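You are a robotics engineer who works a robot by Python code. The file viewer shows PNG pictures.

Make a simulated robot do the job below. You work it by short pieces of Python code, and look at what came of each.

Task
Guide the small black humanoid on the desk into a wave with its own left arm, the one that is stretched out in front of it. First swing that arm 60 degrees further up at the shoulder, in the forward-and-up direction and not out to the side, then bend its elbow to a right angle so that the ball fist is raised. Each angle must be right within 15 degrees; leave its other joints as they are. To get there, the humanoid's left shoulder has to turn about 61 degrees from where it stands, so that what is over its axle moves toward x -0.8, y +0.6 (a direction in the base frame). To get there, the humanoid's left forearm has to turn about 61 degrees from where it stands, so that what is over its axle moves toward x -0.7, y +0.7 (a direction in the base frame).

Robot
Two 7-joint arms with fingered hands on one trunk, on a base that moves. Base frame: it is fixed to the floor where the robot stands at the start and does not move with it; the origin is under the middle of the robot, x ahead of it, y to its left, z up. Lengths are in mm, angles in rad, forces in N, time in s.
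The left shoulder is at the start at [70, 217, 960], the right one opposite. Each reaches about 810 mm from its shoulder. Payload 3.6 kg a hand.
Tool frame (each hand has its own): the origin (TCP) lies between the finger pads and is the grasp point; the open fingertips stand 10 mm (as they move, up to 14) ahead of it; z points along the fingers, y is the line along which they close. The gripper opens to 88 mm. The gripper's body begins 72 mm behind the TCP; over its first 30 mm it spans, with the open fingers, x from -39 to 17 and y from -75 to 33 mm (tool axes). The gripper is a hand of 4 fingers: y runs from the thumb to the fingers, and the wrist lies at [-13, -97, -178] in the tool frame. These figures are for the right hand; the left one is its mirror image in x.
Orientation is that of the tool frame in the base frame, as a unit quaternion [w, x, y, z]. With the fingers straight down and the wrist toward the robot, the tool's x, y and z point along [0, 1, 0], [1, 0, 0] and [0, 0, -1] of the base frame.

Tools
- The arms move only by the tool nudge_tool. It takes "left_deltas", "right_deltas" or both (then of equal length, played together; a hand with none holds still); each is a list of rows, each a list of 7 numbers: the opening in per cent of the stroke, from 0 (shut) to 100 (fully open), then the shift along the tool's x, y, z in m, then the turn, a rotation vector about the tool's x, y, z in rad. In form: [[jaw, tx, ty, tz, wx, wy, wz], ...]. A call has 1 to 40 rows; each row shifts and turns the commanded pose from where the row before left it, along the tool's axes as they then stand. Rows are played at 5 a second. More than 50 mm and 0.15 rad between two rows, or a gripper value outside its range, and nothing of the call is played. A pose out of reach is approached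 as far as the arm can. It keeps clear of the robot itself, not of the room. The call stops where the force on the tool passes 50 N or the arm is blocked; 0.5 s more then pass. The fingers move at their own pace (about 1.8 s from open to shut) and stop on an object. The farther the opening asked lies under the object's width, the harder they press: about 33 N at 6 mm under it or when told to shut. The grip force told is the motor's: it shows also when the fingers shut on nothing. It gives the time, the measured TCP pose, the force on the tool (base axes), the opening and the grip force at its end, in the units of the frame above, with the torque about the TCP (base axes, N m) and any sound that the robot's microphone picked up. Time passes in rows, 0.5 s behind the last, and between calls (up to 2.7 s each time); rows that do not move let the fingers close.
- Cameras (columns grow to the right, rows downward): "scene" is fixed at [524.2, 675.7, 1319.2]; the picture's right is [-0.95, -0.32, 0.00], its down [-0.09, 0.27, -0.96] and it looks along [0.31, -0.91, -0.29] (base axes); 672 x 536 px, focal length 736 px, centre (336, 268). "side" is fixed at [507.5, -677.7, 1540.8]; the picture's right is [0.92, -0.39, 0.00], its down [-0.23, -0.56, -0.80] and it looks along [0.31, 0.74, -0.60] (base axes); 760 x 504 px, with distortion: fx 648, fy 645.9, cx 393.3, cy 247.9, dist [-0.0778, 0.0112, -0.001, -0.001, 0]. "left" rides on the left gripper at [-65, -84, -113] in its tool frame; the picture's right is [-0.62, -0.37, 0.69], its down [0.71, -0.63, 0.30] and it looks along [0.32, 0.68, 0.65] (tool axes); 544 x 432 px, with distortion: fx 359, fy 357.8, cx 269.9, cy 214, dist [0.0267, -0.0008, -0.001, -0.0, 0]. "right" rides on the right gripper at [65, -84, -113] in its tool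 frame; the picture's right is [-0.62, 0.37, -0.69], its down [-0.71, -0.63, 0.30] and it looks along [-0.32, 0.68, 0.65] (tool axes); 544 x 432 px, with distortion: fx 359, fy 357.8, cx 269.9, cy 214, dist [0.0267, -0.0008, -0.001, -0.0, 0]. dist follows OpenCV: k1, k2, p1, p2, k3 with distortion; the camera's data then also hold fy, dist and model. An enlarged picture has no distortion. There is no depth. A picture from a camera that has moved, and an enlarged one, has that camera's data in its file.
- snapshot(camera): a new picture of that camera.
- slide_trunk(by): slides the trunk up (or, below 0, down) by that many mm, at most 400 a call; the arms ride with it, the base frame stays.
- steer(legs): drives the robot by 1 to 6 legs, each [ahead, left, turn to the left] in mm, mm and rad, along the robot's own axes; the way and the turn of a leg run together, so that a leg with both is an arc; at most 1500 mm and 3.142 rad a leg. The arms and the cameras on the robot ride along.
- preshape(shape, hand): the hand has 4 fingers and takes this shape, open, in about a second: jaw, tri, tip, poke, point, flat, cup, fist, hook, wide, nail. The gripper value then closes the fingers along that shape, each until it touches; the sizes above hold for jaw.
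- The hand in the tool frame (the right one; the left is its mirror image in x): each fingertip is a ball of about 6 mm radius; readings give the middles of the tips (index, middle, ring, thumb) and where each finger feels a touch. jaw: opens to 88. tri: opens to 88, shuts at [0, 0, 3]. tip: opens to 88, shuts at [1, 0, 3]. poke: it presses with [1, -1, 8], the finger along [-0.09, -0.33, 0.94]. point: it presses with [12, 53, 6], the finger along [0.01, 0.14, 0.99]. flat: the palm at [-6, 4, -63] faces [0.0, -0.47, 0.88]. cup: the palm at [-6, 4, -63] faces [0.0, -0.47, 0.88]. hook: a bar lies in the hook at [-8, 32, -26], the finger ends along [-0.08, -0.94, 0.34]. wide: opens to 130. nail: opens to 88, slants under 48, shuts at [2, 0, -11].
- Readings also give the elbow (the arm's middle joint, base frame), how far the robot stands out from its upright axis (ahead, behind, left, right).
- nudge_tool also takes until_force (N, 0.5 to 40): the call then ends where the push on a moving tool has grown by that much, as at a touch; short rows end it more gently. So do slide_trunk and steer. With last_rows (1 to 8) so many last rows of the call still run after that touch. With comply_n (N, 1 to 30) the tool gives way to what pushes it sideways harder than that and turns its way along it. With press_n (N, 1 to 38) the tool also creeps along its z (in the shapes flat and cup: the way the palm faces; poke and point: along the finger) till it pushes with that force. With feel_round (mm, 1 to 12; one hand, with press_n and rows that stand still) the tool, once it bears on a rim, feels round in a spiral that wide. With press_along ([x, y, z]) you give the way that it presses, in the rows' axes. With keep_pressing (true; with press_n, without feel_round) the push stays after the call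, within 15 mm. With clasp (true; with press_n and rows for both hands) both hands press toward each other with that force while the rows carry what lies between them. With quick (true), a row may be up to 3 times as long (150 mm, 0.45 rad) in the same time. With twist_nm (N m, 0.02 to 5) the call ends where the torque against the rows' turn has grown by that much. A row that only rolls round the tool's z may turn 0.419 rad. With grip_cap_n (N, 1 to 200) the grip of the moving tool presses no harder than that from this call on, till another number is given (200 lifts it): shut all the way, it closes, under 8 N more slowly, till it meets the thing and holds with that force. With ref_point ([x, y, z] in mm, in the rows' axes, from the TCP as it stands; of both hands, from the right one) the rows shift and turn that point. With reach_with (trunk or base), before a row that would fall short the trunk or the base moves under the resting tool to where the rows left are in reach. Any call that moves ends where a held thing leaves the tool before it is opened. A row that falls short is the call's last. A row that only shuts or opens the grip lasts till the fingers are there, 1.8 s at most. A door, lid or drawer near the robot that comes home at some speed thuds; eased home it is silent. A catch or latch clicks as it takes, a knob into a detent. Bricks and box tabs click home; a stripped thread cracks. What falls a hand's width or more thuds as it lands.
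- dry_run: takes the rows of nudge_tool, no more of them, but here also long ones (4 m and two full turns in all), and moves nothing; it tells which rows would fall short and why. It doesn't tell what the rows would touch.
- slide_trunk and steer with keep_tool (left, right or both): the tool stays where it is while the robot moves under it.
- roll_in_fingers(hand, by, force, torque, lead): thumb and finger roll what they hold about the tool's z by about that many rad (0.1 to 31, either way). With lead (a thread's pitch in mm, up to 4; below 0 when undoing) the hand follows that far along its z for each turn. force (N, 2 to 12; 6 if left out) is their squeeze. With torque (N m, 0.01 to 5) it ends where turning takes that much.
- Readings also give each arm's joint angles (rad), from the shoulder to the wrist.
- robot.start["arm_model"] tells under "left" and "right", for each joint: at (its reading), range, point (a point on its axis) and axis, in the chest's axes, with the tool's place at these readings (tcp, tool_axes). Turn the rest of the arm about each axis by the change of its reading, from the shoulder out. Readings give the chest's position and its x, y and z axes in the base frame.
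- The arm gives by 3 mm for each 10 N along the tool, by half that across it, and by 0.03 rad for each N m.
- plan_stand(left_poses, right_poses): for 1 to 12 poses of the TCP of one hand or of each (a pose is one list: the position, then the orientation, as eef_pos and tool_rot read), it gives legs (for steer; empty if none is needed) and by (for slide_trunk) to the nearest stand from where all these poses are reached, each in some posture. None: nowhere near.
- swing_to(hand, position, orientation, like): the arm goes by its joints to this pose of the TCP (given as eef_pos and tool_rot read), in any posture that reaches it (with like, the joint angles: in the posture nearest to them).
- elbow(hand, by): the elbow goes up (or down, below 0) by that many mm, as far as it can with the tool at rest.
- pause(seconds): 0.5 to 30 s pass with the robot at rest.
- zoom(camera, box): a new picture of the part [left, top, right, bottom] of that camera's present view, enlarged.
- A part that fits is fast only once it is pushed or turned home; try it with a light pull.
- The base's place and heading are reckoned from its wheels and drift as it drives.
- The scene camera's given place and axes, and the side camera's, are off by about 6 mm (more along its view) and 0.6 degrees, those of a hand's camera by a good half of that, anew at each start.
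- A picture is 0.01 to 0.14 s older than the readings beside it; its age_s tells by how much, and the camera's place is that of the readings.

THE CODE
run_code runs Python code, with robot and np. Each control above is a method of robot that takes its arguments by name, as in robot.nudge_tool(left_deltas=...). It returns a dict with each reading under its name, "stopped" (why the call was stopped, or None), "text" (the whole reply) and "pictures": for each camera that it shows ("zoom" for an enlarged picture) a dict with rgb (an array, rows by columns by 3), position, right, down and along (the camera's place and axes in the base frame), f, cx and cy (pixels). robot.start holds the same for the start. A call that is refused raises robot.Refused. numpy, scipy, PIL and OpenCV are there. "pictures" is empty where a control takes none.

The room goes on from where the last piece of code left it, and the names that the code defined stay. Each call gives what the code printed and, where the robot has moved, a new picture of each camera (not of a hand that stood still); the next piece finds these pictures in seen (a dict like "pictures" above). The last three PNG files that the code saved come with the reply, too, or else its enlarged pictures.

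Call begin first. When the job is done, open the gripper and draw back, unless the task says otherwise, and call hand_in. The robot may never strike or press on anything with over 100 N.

Request:
begin()

```text
The code runs in /workdir/runs/start0.
time_s: 0.0
left_eef_pos: [554.9, 182.9, 1072.9]
left_tool_rot: [0.0, 0.707, 0.707, 0.001]
left_force: [-0.1, 0.2, -0.3]
left_moment: [0.0, 0.02, 0.02]
left_finger_gap: 87.7
left_grasp_force: 0.1
left_shape: jaw
left_fingertips: [[-4.4, 49.2, 1.6], [8.7, 49.3, 2.5], [23.3, 49.9, 0.3], [-0.1, -50.0, 1.2]]
left_joint angles: [1.614, 0.508, -0.665, 1.468, 0.93, -2.011, 0.567]
left_elbow: [320.1, 337.7, 993.5]
right_eef_pos: [457.4, -273.3, 1113.1]
right_tool_rot: [-0.001, 0.707, 0.707, 0.001]
right_force: [0.0, 0.0, -0.6]
right_moment: [-0.01, -0.05, -0.03]
right_finger_gap: 87.5
right_grasp_force: 0.0
right_shape: jaw
right_fingertips: [[4.9, 48.7, 1.9], [-8.6, 50.0, 2.2], [-22.8, 50.3, 0.7], [-0.1, -49.8, 1.2]]
right_joint angles: [-0.003, 2.297, 0.611, 1.677, -1.023, 1.361, -2.655]
right_elbow: [95.8, -414.9, 1155.5]
trunk travel left (down, up): [-450.0, 490.0]
robot x, y, heading: [-3.2, 0.5, -0.002]
stands out: [619.0, 322.0, 414.0, 491.0]
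chest position: [-0.2, -0.5, 959.8]
chest axes: [[1.0, 0.0, 0.0], [0.0, 1.0, 0.0], [0.0, 0.0, 1.0]]
at 0 s; pictures: scene, right, left, side
```

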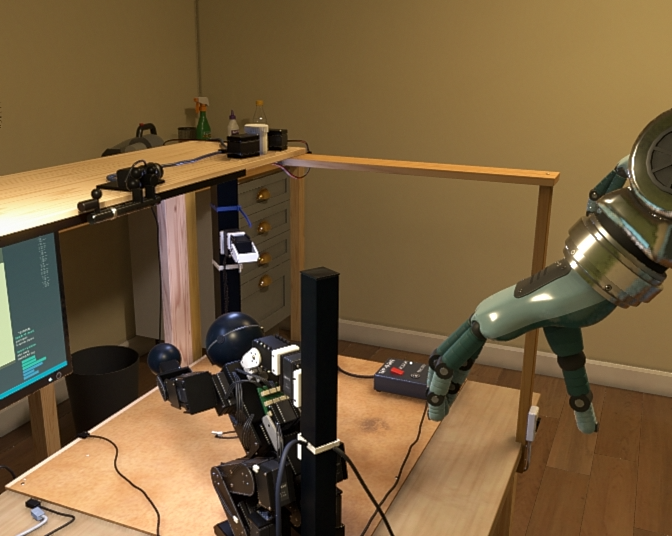

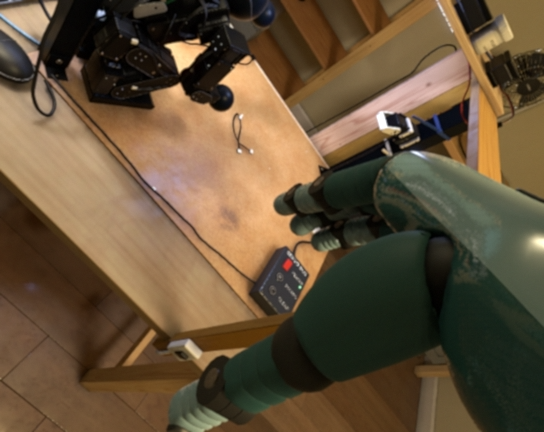

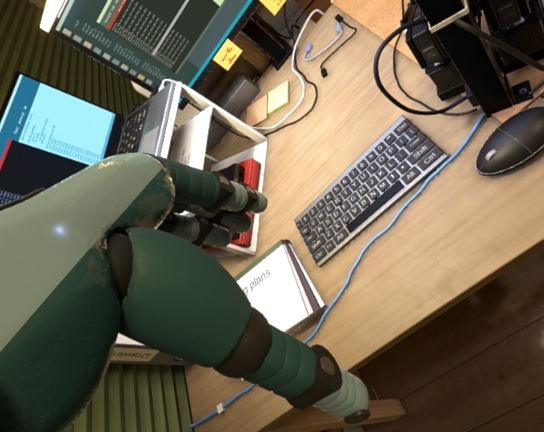

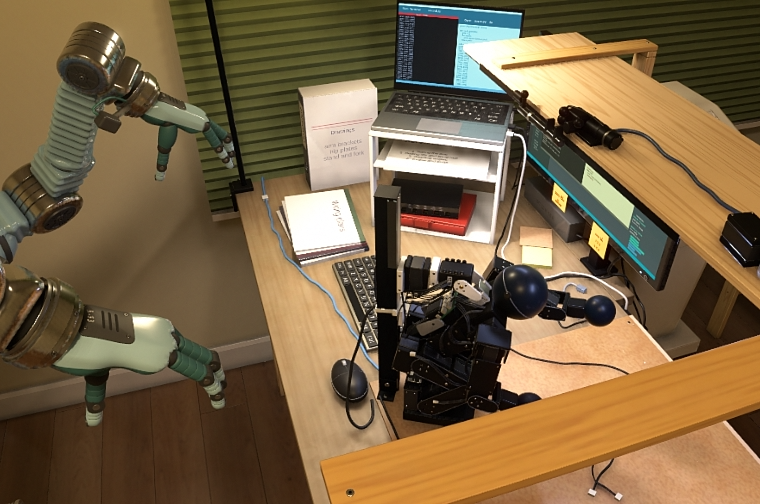

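```python
import numpy as np, cv2
from PIL import Image
print(robot.start.keys())
print(robot.start['arm_model'])
for k,p in robot.start['pictures'].items():
    print(k, {a:b for a,b in p.items() if a!='rgb'})
z1=robot.zoom(camera='scene', box=[130,290,370,536])
z2=robot.zoom(camera='side', box=[370,220,640,440])
print(z1['text'])
for z in (z1,z2):
    p=z['pictures']['zoom']; print(p['rgb'].shape,{a:b for a,b in p.items() if a!='rgb'})
```

```text
dict_keys(['stopped', 'text', 'time_s', 'left_eef_pos', 'left_tool_rot', 'left_force', 'left_moment', 'left_finger_gap', 'left_grasp_force', 'left_shape', 'left_fingertips', 'left_joint angles', 'left_elbow', 'right_eef_pos', 'right_tool_rot', 'right_force', 'right_moment', 'right_finger_gap', 'right_grasp_force', 'right_shape', 'right_fingertips', 'right_joint angles', 'right_elbow', 'trunk travel left (down, up)', 'robot x, y, heading', 'stands out', 'chest position', 'chest axes', 'pictures', 'arm_model'])
{'left': {'at': [1.61408, 0.50772, -0.66497, 1.46835, 0.92939, -2.0101, 0.56776], 'range': [[-1.15192, 2.96706], [-0.40143, 2.56563], [-2.56563, 2.56563], [0.03491, 2.51327], [-2.86234, 2.86234], [-2.00713, 2.00713], [-3.00197, 3.00197]], 'point': [[70.0, 149.2, 0.0], [70.0, 217.2, 0.0], [142.6, 257.6, 3.2], [319.7, 336.2, 33.8], [380.8, 301.7, 115.1], [458.4, 194.9, 290.4], [491.5, 194.9, 246.5]], 'axis': [[0.0, -1.0, 0.0], [-0.0433, 0.0, 0.9991], [-0.873, -0.4862, -0.0379], [0.409, -0.6877, -0.5998], [-0.3534, 0.4866, -0.7989], [-0.4295, -0.8431, -0.3236], [-0.6019, 0.0001, 0.7986]], 'slides': [False, False, False, False, False, False, False], 'tcp': [555.3, 182.2, 112.6], 'tool_axes': [[0.0001, 1.0, 0.0], [1.0, -0.0001, 0.0], [0.0, 0.0, -1.0]]}, 'right': {'at': [-0.00297, 2.29703, 0.61174, 1.67674, -1.02206, 1.36101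, -2.65395], 'range': [[-1.15192, 2.96706], [-0.40143, 2.56563], [-2.56563, 2.56563], [0.03491, 2.51327], [-2.86234, 2.86234], [-2.00713, 2.00713], [-3.00197, 3.00197]], 'point': [[70.0, -149.2, 0.0], [70.0, -217.2, 0.0], [70.2, -279.4, 55.2], [94.5, -413.3, 196.5], [181.3, -386.5, 253.7], [360.2, -285.9, 331.5], [393.3, -285.9, 287.6]], 'axis': [[0.0, -1.0, 0.0], [-1.0, 0.0, 0.003], [0.002, -0.7476, 0.6641], [-0.5724, 0.5437, 0.6138], [0.8152, 0.4583, 0.3542], [-0.3742, 0.8835, -0.2818], [0.6021, 0.0004, -0.7984]], 'slides': [False, False, False, False, False, False, False], 'tcp': [457.1, -273.2, 153.7], 'tool_axes': [[-0.0001, 1.0, 0.0004], [1.0, 0.0001, 0.0004], [0.0004, 0.0004, -1.0]]}}
scene {'position': array([ 524.2,  675.7, 1319.2]), 'right': array([-0.9476, -0.3194,  0.    ]), 'down': array([-0.0916,  0.2718, -0.958 ]), 'along': array([ 0.306 , -0.9078, -0.2868]), 'f': 736.3, 'cx': 336.0, 'cy': 268.0, 'age_s': 0.035}
right {'position': array([ 375.6, -207.8, 1225.7]), 'right': array([ 0.3676, -0.6189,  0.694 ]), 'down': array([-0.6299, -0.7148, -0.3037]), 'along': array([ 0.6841, -0.3256, -0.6527]), 'f': 359.0, 'cx': 269.9, 'cy': 214.0, 'fy': 357.8, 'dist': array([ 0.0267, -0.0008, -0.001 , -0.    ,  0.    ]), 'model': 'radial', 'age_s': 0.039}
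left {'position': array([ 470.4,  118.7, 1186.9]), 'right': array([-0.3687, -0.6193, -0.6933]), 'down': array([-0.6288,  0.7155, -0.3047]), 'along': array([ 0.6847,  0.3236, -0.6532]), 'f': 359.0, 'cx': 269.9, 'cy': 214.0, 'fy': 357.8, 'dist': array([ 0.0267, -0.0008, -0.001 , -0.    ,  0.    ]), 'model': 'radial', 'age_s': 0.033}
side {'position': array([ 507.5, -677.7, 1540.8]), 'right': array([ 0.9228, -0.3853,  0.    ]), 'down': array([-0.2322, -0.5561, -0.798 ]), 'along': array([ 0.3075,  0.7364, -0.6026]), 'f': 648.0, 'cx': 393.3, 'cy': 247.9, 'fy': 645.9, 'dist': array([-0.0778,  0.0112, -0.001 , -0.001 ,  0.    ]), 'model': 'radial', 'age_s': 0.018}
2.18 times; it has an f, cx and cy of its own
(536, 672, 3) {'position': array([ 524.2,  675.7, 1319.2]), 'right': array([-0.9476, -0.3194,  0.    ]), 'down': array([-0.0916,  0.2718, -0.958 ]), 'along': array([ 0.306 , -0.9078, -0.2868]), 'f': 1604.3, 'cx': 523.4, 'cy': -47.9, 'age_s': 0.035}
(505, 760, 3) {'position': array([ 507.5, -677.7, 1540.8]), 'right': array([ 0.9228, -0.3853,  0.    ]), 'down': array([-0.2322, -0.5561, -0.798 ]), 'along': array([ 0.3075,  0.7364, -0.6026]), 'f': 1452.9, 'cx': 123.7, 'cy': 63.2, 'age_s': 0.018}
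at 0 s; pictures: 002_zoom.png, 003_zoom.png
```

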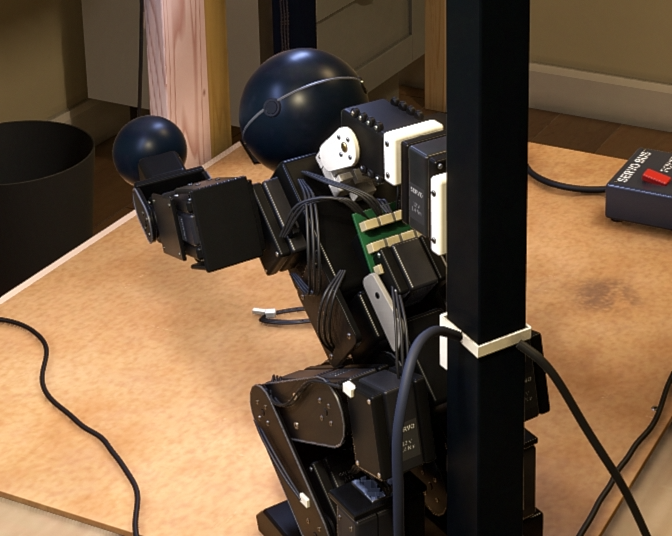

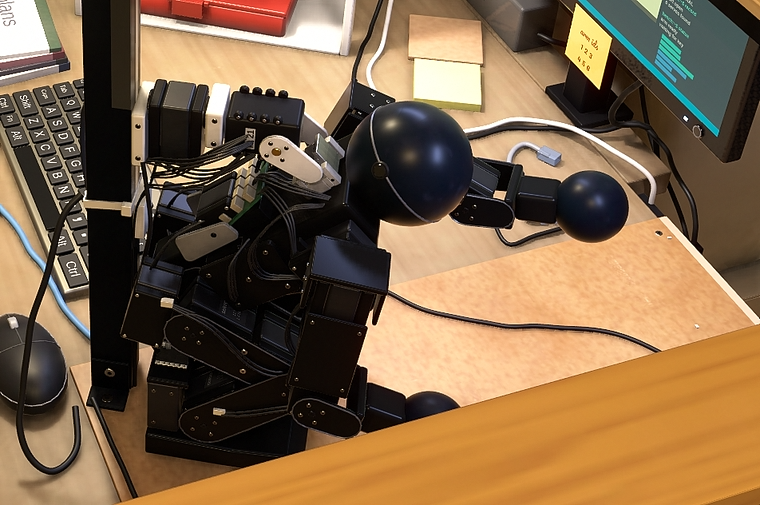

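```python
from scipy.spatial.transform import Rotation as Rot
def ray(p,u,v):
    f=p['f']; fy=p.get('fy',f)
    if p.get('dist') is not None:
        K=np.array([[f,0,p['cx']],[0,fy,p['cy']],[0,0,1]])
        x,y=cv2.undistortPoints(np.array([[[u,v]]],float),K,np.array(p['dist']))[0,0]
    else:
        x=(u-p['cx'])/f; y=(v-p['cy'])/fy
    d=np.array(p['along'])+x*np.array(p['right'])+y*np.array(p['down'])
    return np.array(p['position'],float), d/np.linalg.norm(d)
def proj(p,X):
    X=np.array(X,float)-p['position']
    x=X@p['right']; y=X@p['down']; z=X@p['along']
    x=x/z;y=y/z
    if p.get('dist') is not None:
        k1,k2,p1,p2,k3=p['dist']; r2=x*x+y*y
        s=1+k1*r2+k2*r2*r2+k3*r2**3
        x,y=x*s+2*p1*x*y+p2*(r2+2*x*x), y*s+p1*(r2+2*y*y)+2*p2*x*y
    return np.stack([p['cx']+p['f']*x, p['cy']+p.get('fy',p['f'])*y],-1)
def tri(*obs):
    A=np.zeros((3,3));b=np.zeros(3);R=[]
    for p,u,v in obs:
        o,d=ray(p,u,v);M=np.eye(3)-np.outer(d,d);A+=M;b+=M@o;R.append((o,M))
    X=np.linalg.solve(A,b)
    return X.round(1),[round(float(np.linalg.norm(M@(X-o))),1) for o,M in R]
def onz(p,u,v,z):
    o,d=ray(p,u,v); return o+d*(z-o[2])/d[2]
def Z(cam,box):
    return robot.zoom(camera=cam,box=box)['pictures']['zoom']
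def save(p,name,gamma=0.6,scale=1):
    im=p['rgb'] if isinstance(p,dict) else p
    im=(255*(im/255.)**gamma).astype(np.uint8)
    if scale!=1: im=cv2.resize(im,None,fx=scale,fy=scale,interpolation=cv2.INTER_CUBIC)
    Image.fromarray(im).save(name)
S0=robot.start['pictures']
zs1=z1['pictures']['zoom']; zd1=z2['pictures']['zoom']
print('fist',tri((zs1,150,152),(zd1,592,206)))
print('head',tri((zs1,303,111),(zd1,410,163)))
zs2=Z('scene',[140,325,280,437])
zd2=Z('side',[490,250,630,343])
zr2=Z('right',[140,0,290,120])
save(zs2,'a.png',0.55,1.5);save(zd2,'b.png',0.55,1.5);save(zr2,'c.png',0.55,1.5)
```

```text
fist (array([1056.9, -151.7,  898.6]), [0.4, 0.4])
head (array([ 930.7, -122.3,  954.7]), [0.9, 0.9])
at 0 s; pictures: a.png, b.png, c.png
```

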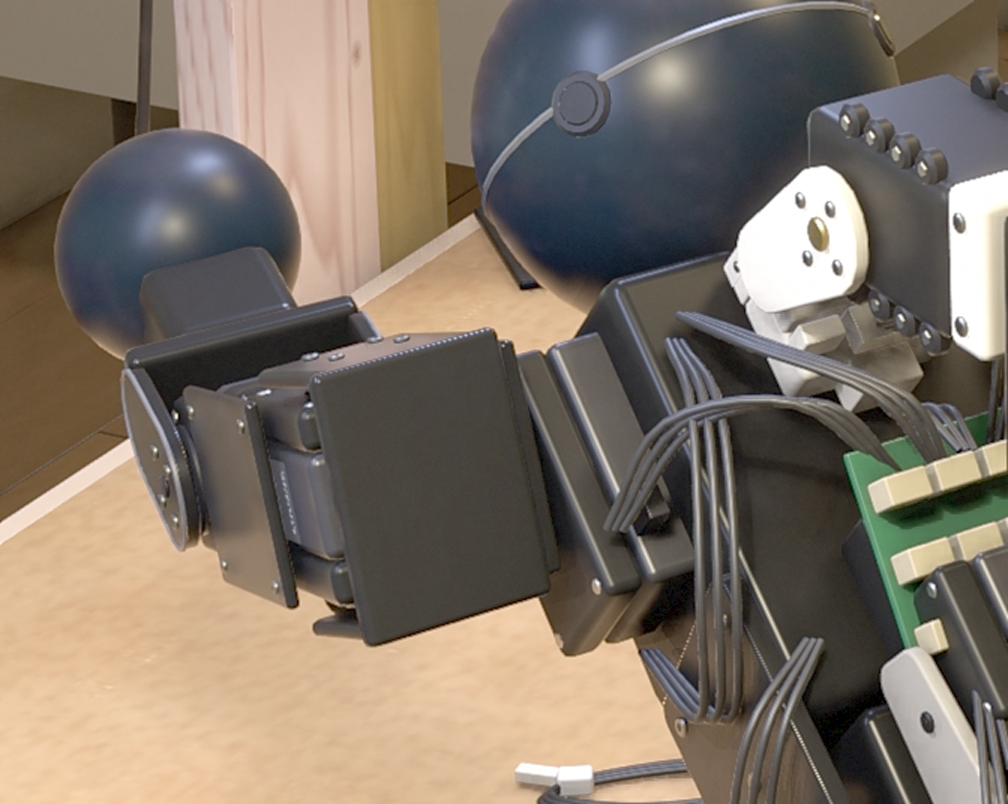

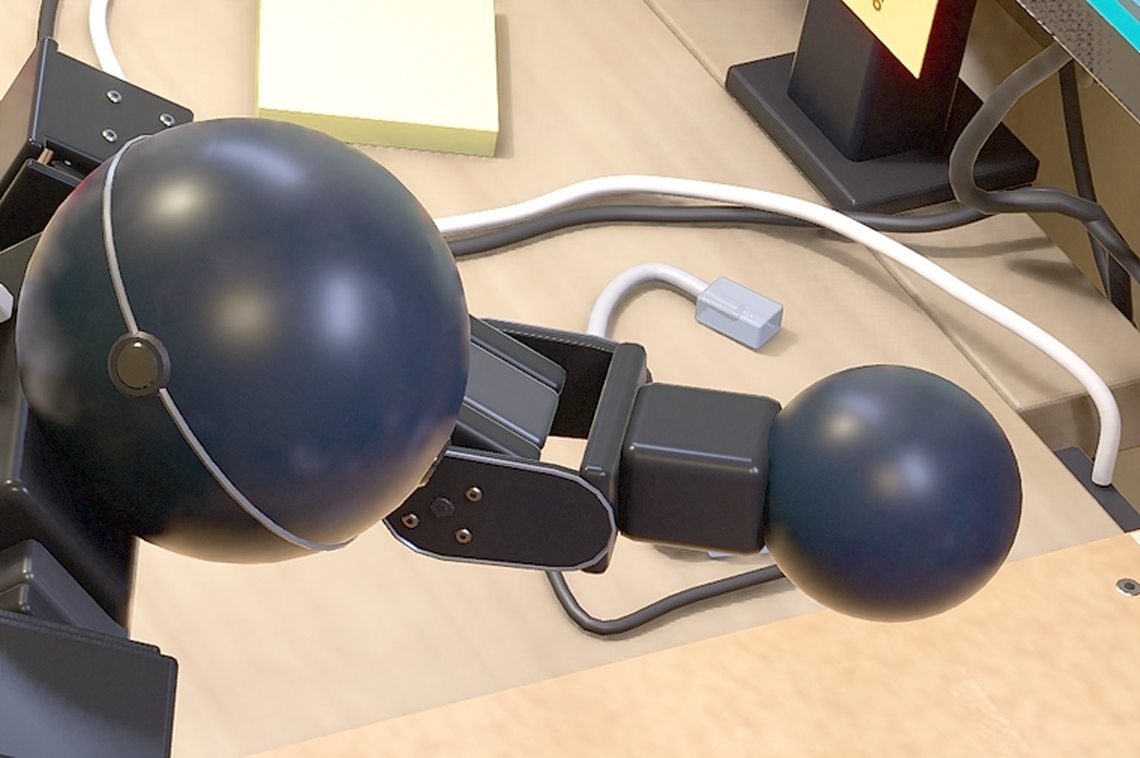

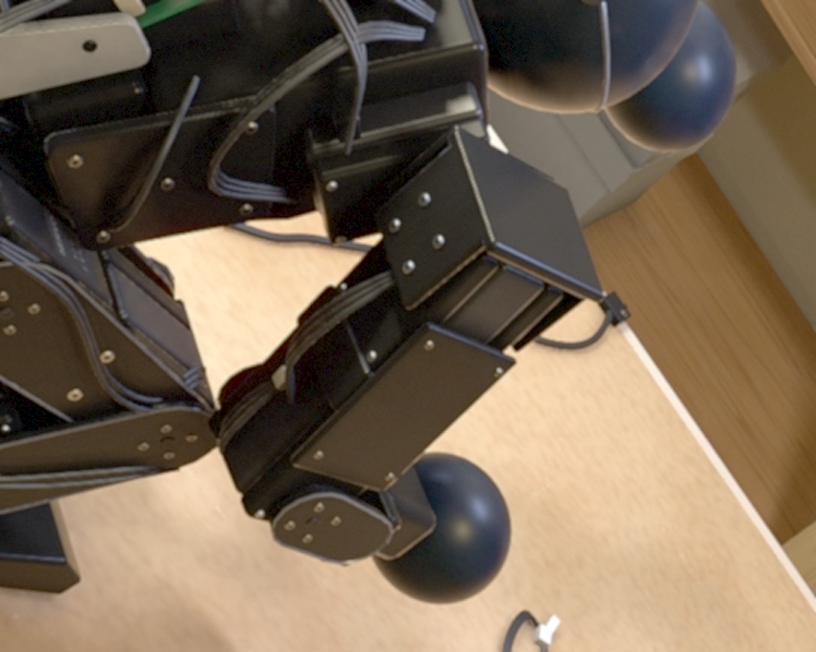

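```python
sc=S0['scene'];sd=S0['side'];rr=S0['right'];ll=S0['left']
print('post top',tri((sc,320,272),(sd,388,191)))
print('rail end screw',tri((sc,552,174),(sd,350,493)))
print('mouse',tri((sd,349,378),(ll,520,140)))
print('sticky yellow',tri((sd,537,256),(ll,278,97)))
print('board corner',tri((sc,7,487),(sd,630,316)))
print('zip tie',tri((sc,321,449),(sd,385,311)))
a=Z('scene',[0,120,340,400]); b=Z('side',[440,20,760,330]); c=Z('side',[220,150,540,504])
save(a,'a.png',0.7,1.5);save(b,'b.png',0.7,1.5);save(c,'c.png',0.7,1.5)
zs3,zd3,zd4=a,b,c
for p in (a,b,c): print(p['rgb'].shape,p['f'],p['cx'],p['cy'])
```

```text
post top (array([ 775.7,  -17. , 1094.5]), [0.4, 0.4])
rail end screw (array([ 571.2, -438.2, 1143.1]), [4.4, 4.4])
mouse (array([714.3,  12.6, 727.8]), [3.1, 3.1])
sticky yellow (array([1188.3,  181.1,  723. ]), [0.1, 0.1])
board corner (array([1255.2,  -38.7,  720.6]), [2.7, 2.7])
zip tie (array([772.8, -15.4, 885.7]), [2.4, 2.4])
(536, 672, 3) 1409.5 643.2 283.3
(505, 760, 3) 1016.7 113.3 371.2
(505, 760, 3) 906.7 398.7 138.1
at 0 s; pictures: a.png, b.png, c.png
```

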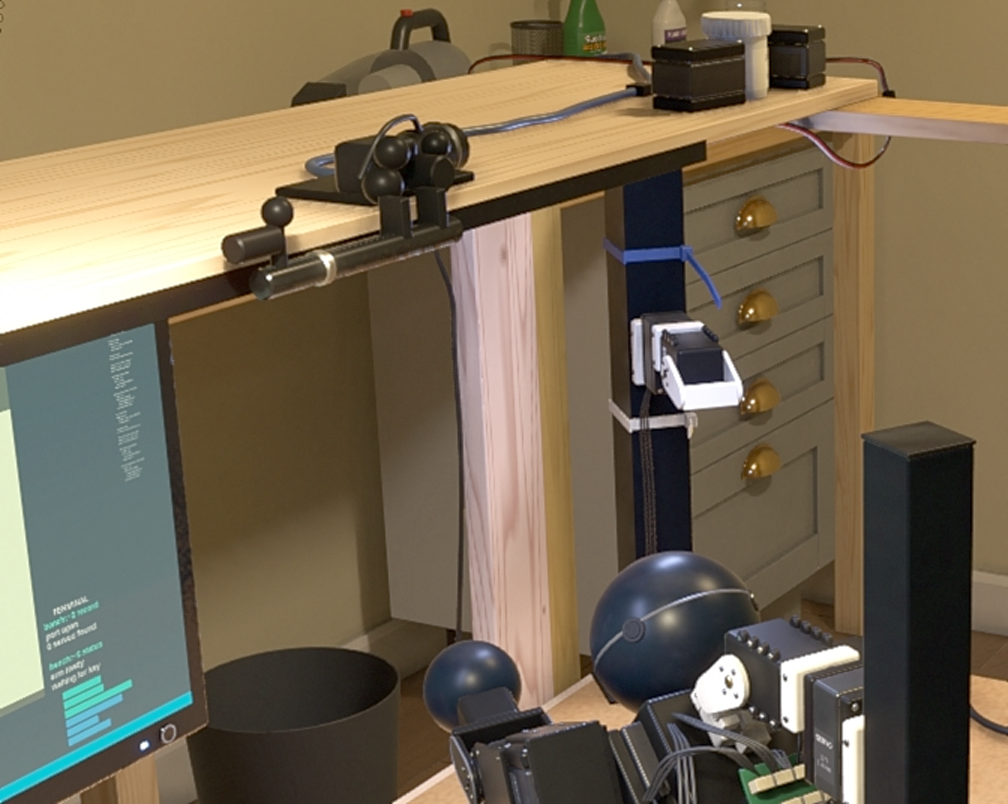

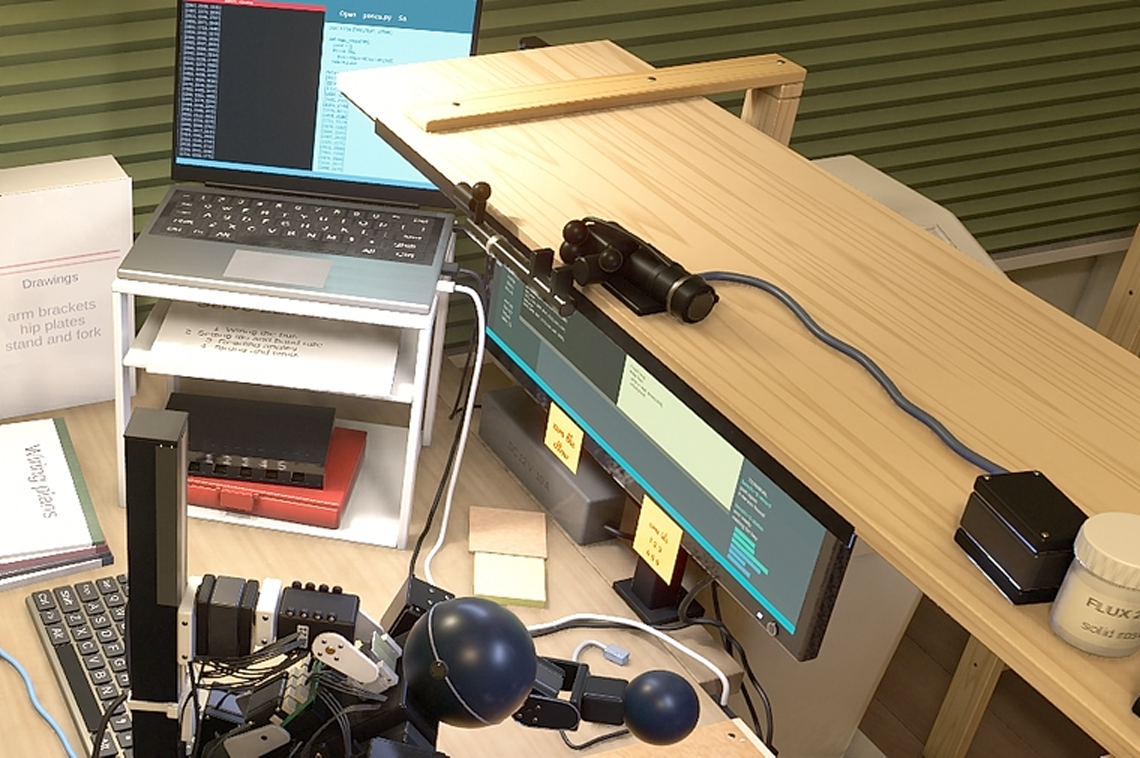

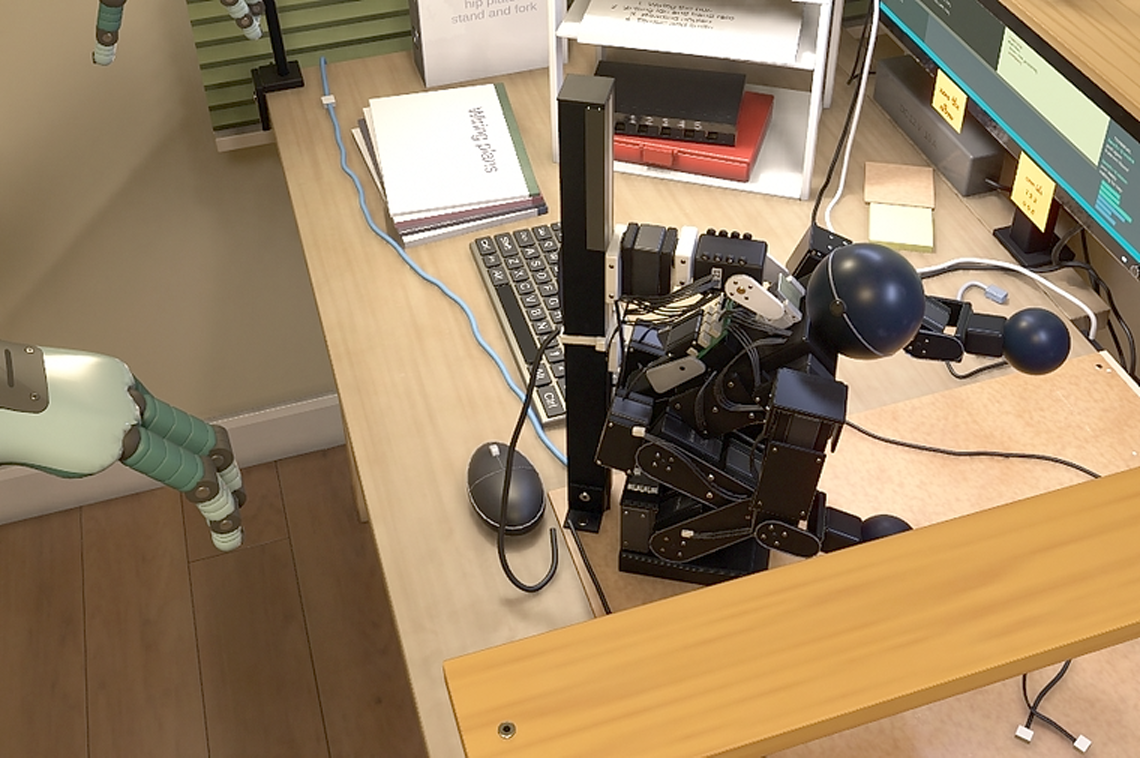

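```python
def s(u,v,k=1.5): return ((u+0.5)/k-0.5,(v+0.5)/k-0.5)
print('knob',tri((zs3,*s(277,212)),(zd3,*s(481,191))))
print('ring on rod',tri((zs3,*s(324,268)),(zd3,*s(494,245))))
print('box',tri((zs3,*s(700,45)),(zd3,*s(1030,505))))
print('mon button',tri((zs3,*s(168,733)),(zd3,*s(772,628))))
print('mon corner',tri((zs3,*s(167,305)),(zd3,*s(855,528))))
for uv in [(337,76),(610,42),(870,540),(1100,735)]:
    print('shelf',uv,onz(zd3,*s(*uv),1160).round())
for uv in [(0,335),(460,195),(875,82)]:
    print('shelf sc',uv,onz(zs3,*s(*uv),1160).round())
for uv in [(444,661),(1139,470),(1139,625)]:
    print('rail',uv,onz(zd4,*s(*uv),1143).round())
for uv in [(265,90),(345,410),(428,750)]:
    print('desk edge',uv,onz(zd4,*s(*uv),715).round())
print('lamp clamp',onz(zd4,*s(280,75),730).round())
print('laptop stand foot',onz(zd3,*s(403,547),715).round(),onz(zd3,*s(125,508),715).round())
print('binder',onz(zd4,*s(425,85),715).round())
# shoulder corners
print('sh corner',tri((zs2,*s(316,377)),(zd2,*s(50,38))))
print('sh corner2',tri((zs2,*s(402,339)),(zd2,*s(167,121))))
print('sh corner3',tri((zs2,*s(488,331)),(zd2,*s(35,147))))
```

```text
knob (array([1004.3,   34.9, 1171.7]), [1.1, 1.1])
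ring on rod (array([1002.7,   12.6, 1146.7]), [0.6, 0.6])
box (array([1017.4, -349.5, 1190.6]), [0.7, 0.7])
mon button (array([1194.9,  -97.4,  877.5]), [1.5, 1.5])
mon corner (array([1184.7, -151.8, 1046.6]), [42.7, 42.7])
shelf (337, 76) [1030.  266. 1160.]
shelf (610, 42) [1253.  252. 1160.]
shelf (870, 540) [ 978. -315. 1160.]
shelf (1100, 735) [ 969. -439. 1160.]
shelf sc (0, 335) [1005.  175. 1160.]
shelf sc (460, 195) [ 997.  -75. 1160.]
shelf sc (875, 82) [ 962. -462. 1160.]
rail (444, 661) [ 565. -405. 1143.]
rail (1139, 470) [ 838. -428. 1143.]
rail (1139, 625) [ 791. -484. 1143.]
desk edge (265, 90) [664. 682. 715.]
desk edge (345, 410) [623. 153. 715.]
desk edge (428, 750) [ 597. -173.  715.]
lamp clamp [684. 683. 730.]
laptop stand foot [1129.  264.  715.] [919. 418. 715.]
binder [835. 622. 715.]
sh corner (array([949.7, -23.5, 944.2]), [0.7, 0.7])
sh corner2 (array([954.3, -53.5, 940.5]), [3.8, 3.8])
sh corner3 (array([931.8, -50. , 943.4]), [1.1, 1.1])
at 0 s; pictures: none, as the robot has not moved
```

```python
def q2R(q): return Rot.from_quat([q[1],q[2],q[3],q[0]]).as_matrix()
def R2q(R):
    q=Rot.from_matrix(R).as_quat(); return [float(q[3]),float(q[0]),float(q[1]),float(q[2])]
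def rv(v): return Rot.from_rotvec(np.array(v,float)).as_matrix()
def unit(v): v=np.array(v,float); return v/np.linalg.norm(v)
last=robot.start
def pose(h,r=None):
    r=r or last
    return np.array(r[h+'_eef_pos'],float), q2R(r[h+'_tool_rot'])
def rows_to(p0,R0,p1,R1,jaw=100,step=25,rstep=0.1):
    w=Rot.from_matrix(R0.T@R1).as_rotvec()
    n=int(max(1,np.ceil(np.linalg.norm(p1-p0)/step),np.ceil(np.linalg.norm(w)/rstep)))
    rows=[];R=R0.copy()
    for i in range(n):
        t=R.T@(p1-p0)/n/1000
        rows.append([jaw,*map(float,t),*map(float,w/n)]); R=R@rv(w/n)
    return rows
def rows_path(poses,jaw):
    rows=[]
    for (p0,R0),(p1,R1) in zip(poses[:-1],poses[1:]):
        rows.append([jaw,*map(float,R0.T@(p1-p0)/1000),*map(float,Rot.from_matrix(R0.T@R1).as_rotvec())])
    return rows
def show(r,h):
    print('t',r['time_s'],'stopped',r['stopped'])
    for k in ('eef_pos','tool_rot','force','moment','finger_gap','grasp_force','joint angles','elbow'):
        print(' ',h,k,r[h+'_'+k])
    print('  base',r['robot x, y, heading'],'chest',r['chest position'],'out',r['stands out'])
def nudge(h,rows,**kw):
    global last
    last=robot.nudge_tool(**{h+'_deltas':rows},**kw); return last
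def lookR(h,along,up_hint):
    pass
p,R=pose('right')
R1=rv([0,0,0.9])@rv([0,1.0,0])@R
p1=p+np.array([-110,40,-60])
rows=rows_to(p,R,p1,R1)
print(robot.dry_run(right_deltas=rows)['text'])
cam=np.array([-0.32,0.68,0.65]); print(R1@cam, p1+R1@[65,-84,-113], p1+R1@[-13,-97,-178])
R1=rv([0,1.0,0])@rv([0,0,0.7])@R
rows=rows_to(p,R,p1,R1)
print(robot.dry_run(right_deltas=rows)['text'])
print(R1@cam, p1+R1@[65,-84,-113], p1+R1@[-13,-97,-178])
```

```text
right hand would fall short: row 10, 11, 12, 13, 14 (row 10: joint 6, 7 at its end (1 is at the shoulder); short by 6.0 mm and 0.07 rad; another posture of the arm reaches the last pose; with reach_with the robot looks for a place from which the rows are in reach)
right fingertips at the last pose, as now bent (base frame): [[359.0, -211.0, 1011.0], [369.0, -220.0, 1010.0], [382.0, -227.0, 1011.0], [330.0, -255.0, 1095.0]]
[ 0.1371407  -0.33901317 -0.92388446] [ 327.72482515 -154.04131911 1184.93682717] [ 418.48575717 -165.44410065 1230.87624153]
every row is in reach
right fingertips at the last pose, as now bent (base frame): [[364.0, -198.0, 1024.0], [368.0, -208.0, 1015.0], [376.0, -219.0, 1009.0], [326.0, -266.0, 1085.0]]
[-0.15596573  0.19472586 -0.96179859] [ 385.41455831 -237.94423185 1203.37749155] [ 461.76561754 -306.11714917 1204.36191957]
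at 0 s; pictures: scene, side
```

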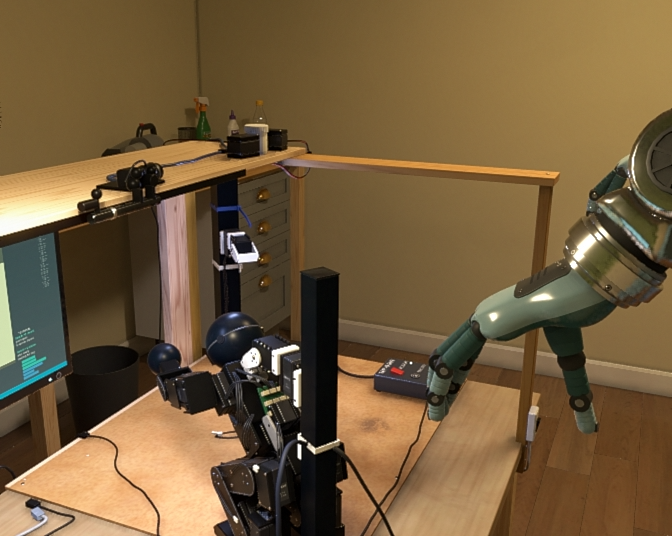

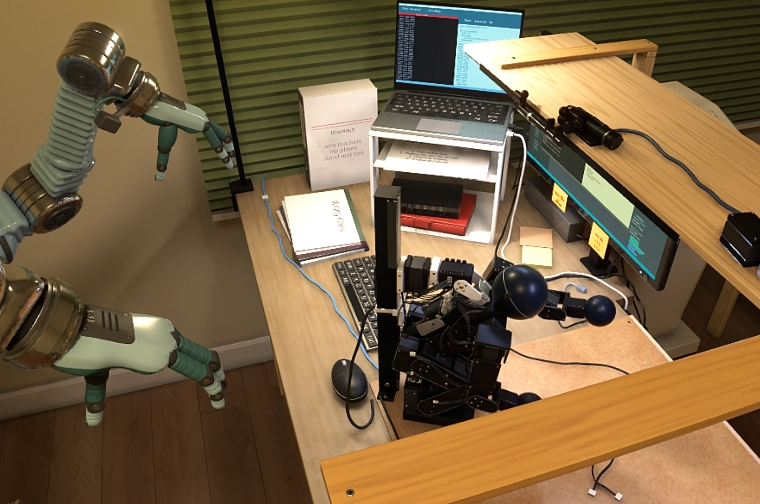

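```python
REF={}
REFBOX={'sc_all':('scene',[130,250,370,536]),'sc_arm':('scene',[135,290,285,430]),'sd_all':('side',[370,220,640,440]),'sd_arm':('side',[470,215,640,345]),'sd_low':('side',[390,310,560,430])}
for k,(c,b) in REFBOX.items(): REF[k]=Z(c,b)
save(REF['sd_low'],'a.png',0.5,1.5)
r=nudge('right',rows); show(r,'right')
```

```text
t 3.0 stopped None
  right eef_pos [348.1, -234.2, 1053.9]
  right tool_rot [-0.434, 0.369, 0.797, -0.202]
  right force [0.2, 0.1, 1.0]
  right moment [0.02, 0.0, 0.03]
  right finger_gap 87.5
  right grasp_force 0.0
  right joint angles [-0.422, 2.262, 0.754, 1.548, -0.332, 1.953, -3.018]
  right elbow [164.4, -418.2, 1123.7]
  base [-3.2, 0.5, -0.002] chest [0.7, -0.7, 959.6] out [620.0, 322.0, 414.0, 495.0]
at 3 s; pictures: scene, right, side, a.png
```

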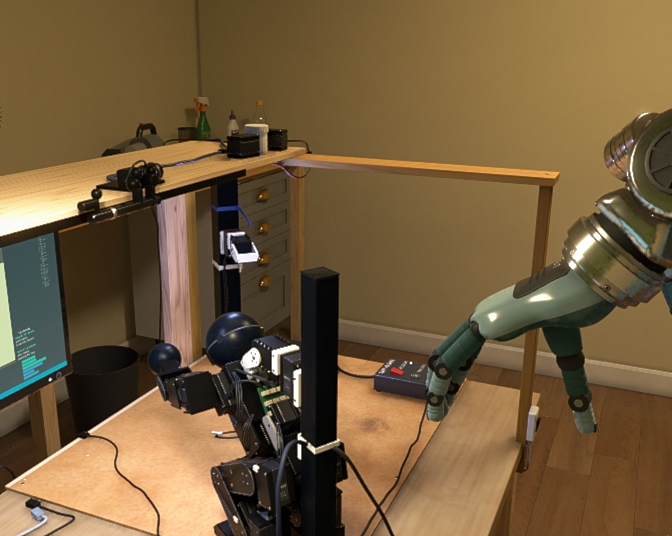

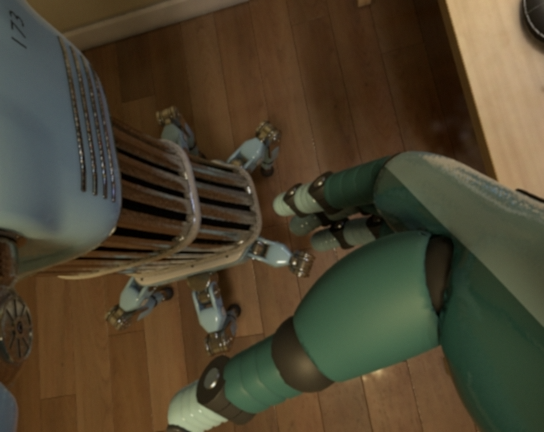

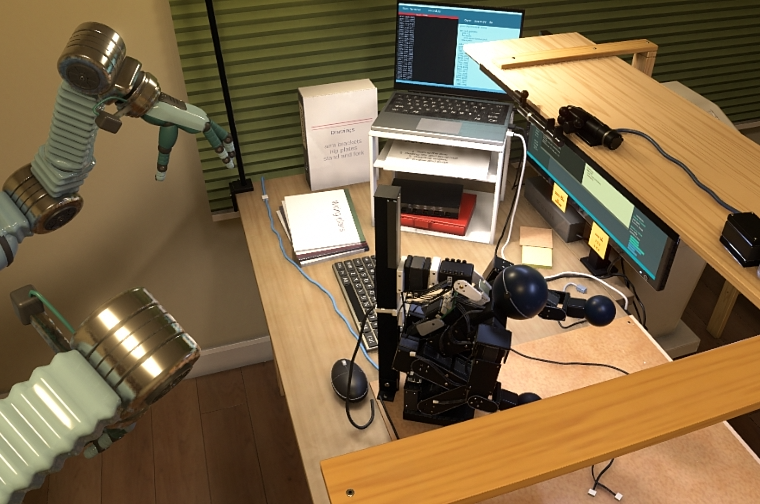

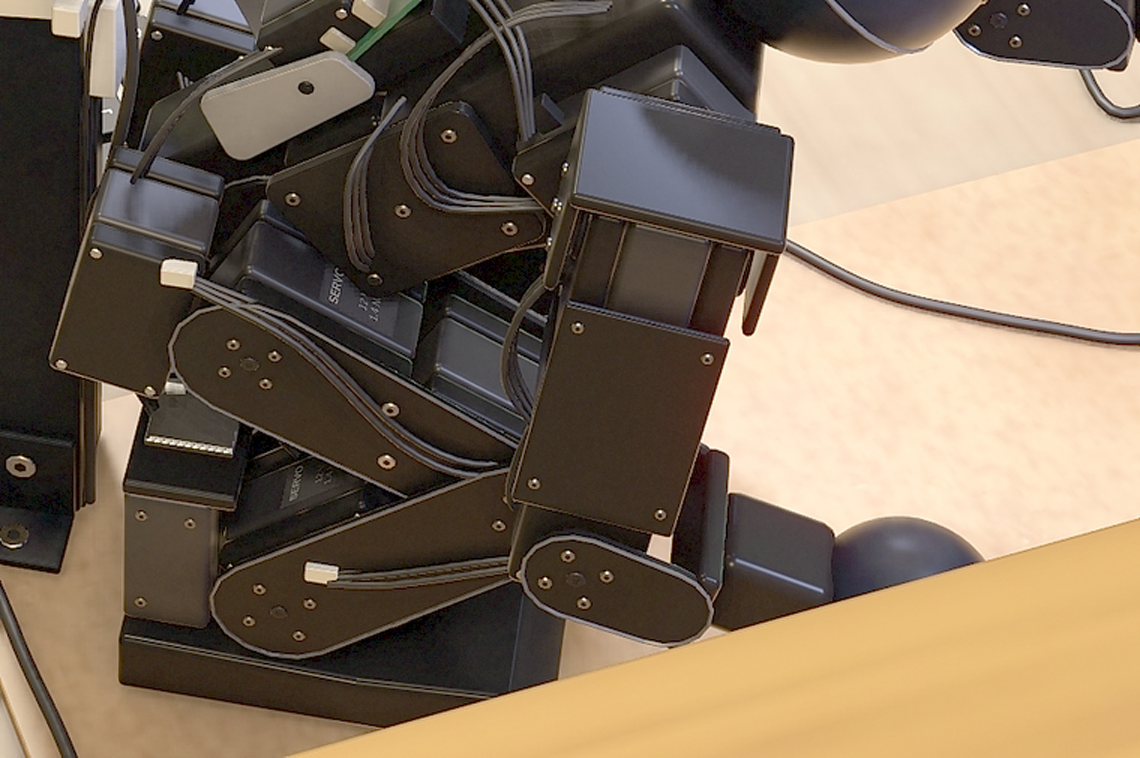

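```python
rp=seen['right']
for uv,z in [((312,265),150),((275,128),150),((215,350),150),((260,205),200),((200,205),450),((122,200),850)]:
    print(uv,onz(rp,*uv,z).round())
print('desk edge',onz(rp,442,0,715).round(),onz(rp,490,170,715).round(),'leg',onz(rp,365,5,0).round())
print('right leg',onz(rr,85,380,0).round())
AM=robot.start['arm_model']
def fk(h,q,chest=None,C=None):
    m=AM[h];R=np.eye(3);t=np.zeros(3);pts=[];axs=[]
    for i in range(7):
        a=np.array(m['axis'][i]);p=np.array(m['point'][i]);a=a/np.linalg.norm(a)
        pts.append(R@p+t);axs.append(R@a)
        Ri=rv(a*(q[i]-m['at'][i]))
        t=R@(p-Ri@p)+t;R=R@Ri
    tcp=R@np.array(m['tcp'])+t;Rt=R@np.array(m['tool_axes']).T
    pts=np.array(pts);axs=np.array(axs)
    if chest is not None:
        pts=pts@C.T+chest;tcp=C@tcp+chest;Rt=C@Rt;axs=axs@C.T
    return tcp,Rt,pts,axs
C=np.array(last['chest axes']).T
t,Rt,pts,_=fk('right',last['right_joint angles'],np.array(last['chest position']),C)
print(t,R2q(Rt),pts.round())
# humanoid arm features
zs2b=REF['sc_arm']
print('elbow outer/inner rays')
o1,d1=ray(zs2,*s(164,483)); o2,d2=ray(zd2,*s(441,508))
for az in (40,45,50):
  for el in (-10,0,10):
    a=np.array([np.cos(np.radians(el))*np.cos(np.radians(az)),np.cos(np.radians(el))*np.sin(np.radians(az)),np.sin(np.radians(el))])
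    sol=np.linalg.solve(np.stack([d1,-d2,-a],1),o2-o1)
    print(az,el,(o1+sol[0]*d1).round(),(o2+sol[1]*d2).round(),sol[2].round(1))
print('R elbow',tri((REF['sd_low'],*s(575,579)),(zr2,*s(316,521))))
print('R plate screws',[tri((REF['sd_low'],*s(*a)),(zr2,*s(*b))) for a,b in [((577,327),(429,344)),((708,358),(499,371)),((534,483),(319,455)),((660,515),(391,479))]])
print('R brk corners',[tri((REF['sd_low'],*s(*a)),(zr2,*s(*b))) for a,b in [((588,91),(456,131)),((572,200),(490,245)),((785,250),(603,298)),((793,138),(566,190))]])
```

```text
(312, 265) [ 304. -205.  150.]
(275, 128) [301. 234. 150.]
(215, 350) [ -35. -376.  150.]
(260, 205) [206.  -2. 200.]
(200, 205) [117. -23. 450.]
(122, 200) [ 174. -107.  850.]
desk edge [613.  84. 715.] [ 595. -161.  715.] leg [708. 641.   0.]
right leg [ 598. -570.    0.]
[ 348.15934017 -234.5198927  1054.24030647] [-0.434230939332816, 0.36894389022673185, 0.7965910283321688, -0.2019074807212536] [[  71. -150.  960.]
 [  71. -218.  959.]
 [  92. -282. 1008.]
 [ 169. -419. 1126.]
 [ 268. -398. 1163.]
 [ 462. -306. 1206.]
 [ 439. -285. 1161.]]
elbow outer/inner rays
40 -10 [1022.  -86.  885.] [ 981. -120.  894.] 53.7
40 0 [1021.  -85.  886.] [ 987. -113.  886.] 43.6
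40 10 [1020.  -84.  886.] [ 992. -108.  880.] 37.6
45 -10 [1019.  -82.  887.] [ 979. -123.  897.] 57.7
45 0 [1019.  -82.  887.] [ 986. -114.  887.] 46.2
45 10 [1018.  -81.  888.] [ 991. -109.  881.] 39.5
50 -10 [1016.  -78.  890.] [ 977. -125.  900.] 62.8
50 0 [1016.  -78.  889.] [ 985. -116.  889.] 49.5
50 10 [1016.  -78.  889.] [ 990. -110.  882.] 41.9
R elbow (array([ 834.6, -189.9,  838. ]), [0.7, 0.7])
R plate screws [(array([ 836.5, -176.5,  904.8]), [0.5, 0.5]), (array([ 859.8, -192.3,  901.3]), [0.5, 0.5]), (array([ 828.9, -177.9,  859.1]), [0.9, 0.9]), (array([ 851.6, -194.3,  855.7]), [1.1, 1.1])]
R brk corners [(array([ 854.1, -143.7,  938.7]), [0.5, 0.5]), (array([ 836. , -170. ,  937.6]), [0.1, 0.1]), (array([ 872.6, -196.1,  932.9]), [0.2, 0.2]), (array([ 890.9, -168.7,  933.1]), [0.6, 0.6])]
at 3 s; pictures: none, as the robot has not moved
```

```python
zl=Z('left',[40,0,340,240]); save(zl,'a.png',0.8,2)
zm=Z('side',[500,100,700,300]); save(zm,'b.png',0.8,1.5)
zc=Z('scene',[0,200,230,420]); save(zc,'c.png',0.8,1.5)
print('note1',tri((sd,559,197),(ll,227,56)))
```

```text
note1 (array([1217.2,  180.6,  861.6]), [0.2, 0.2])
at 3 s; pictures: a.png, b.png, c.png
```

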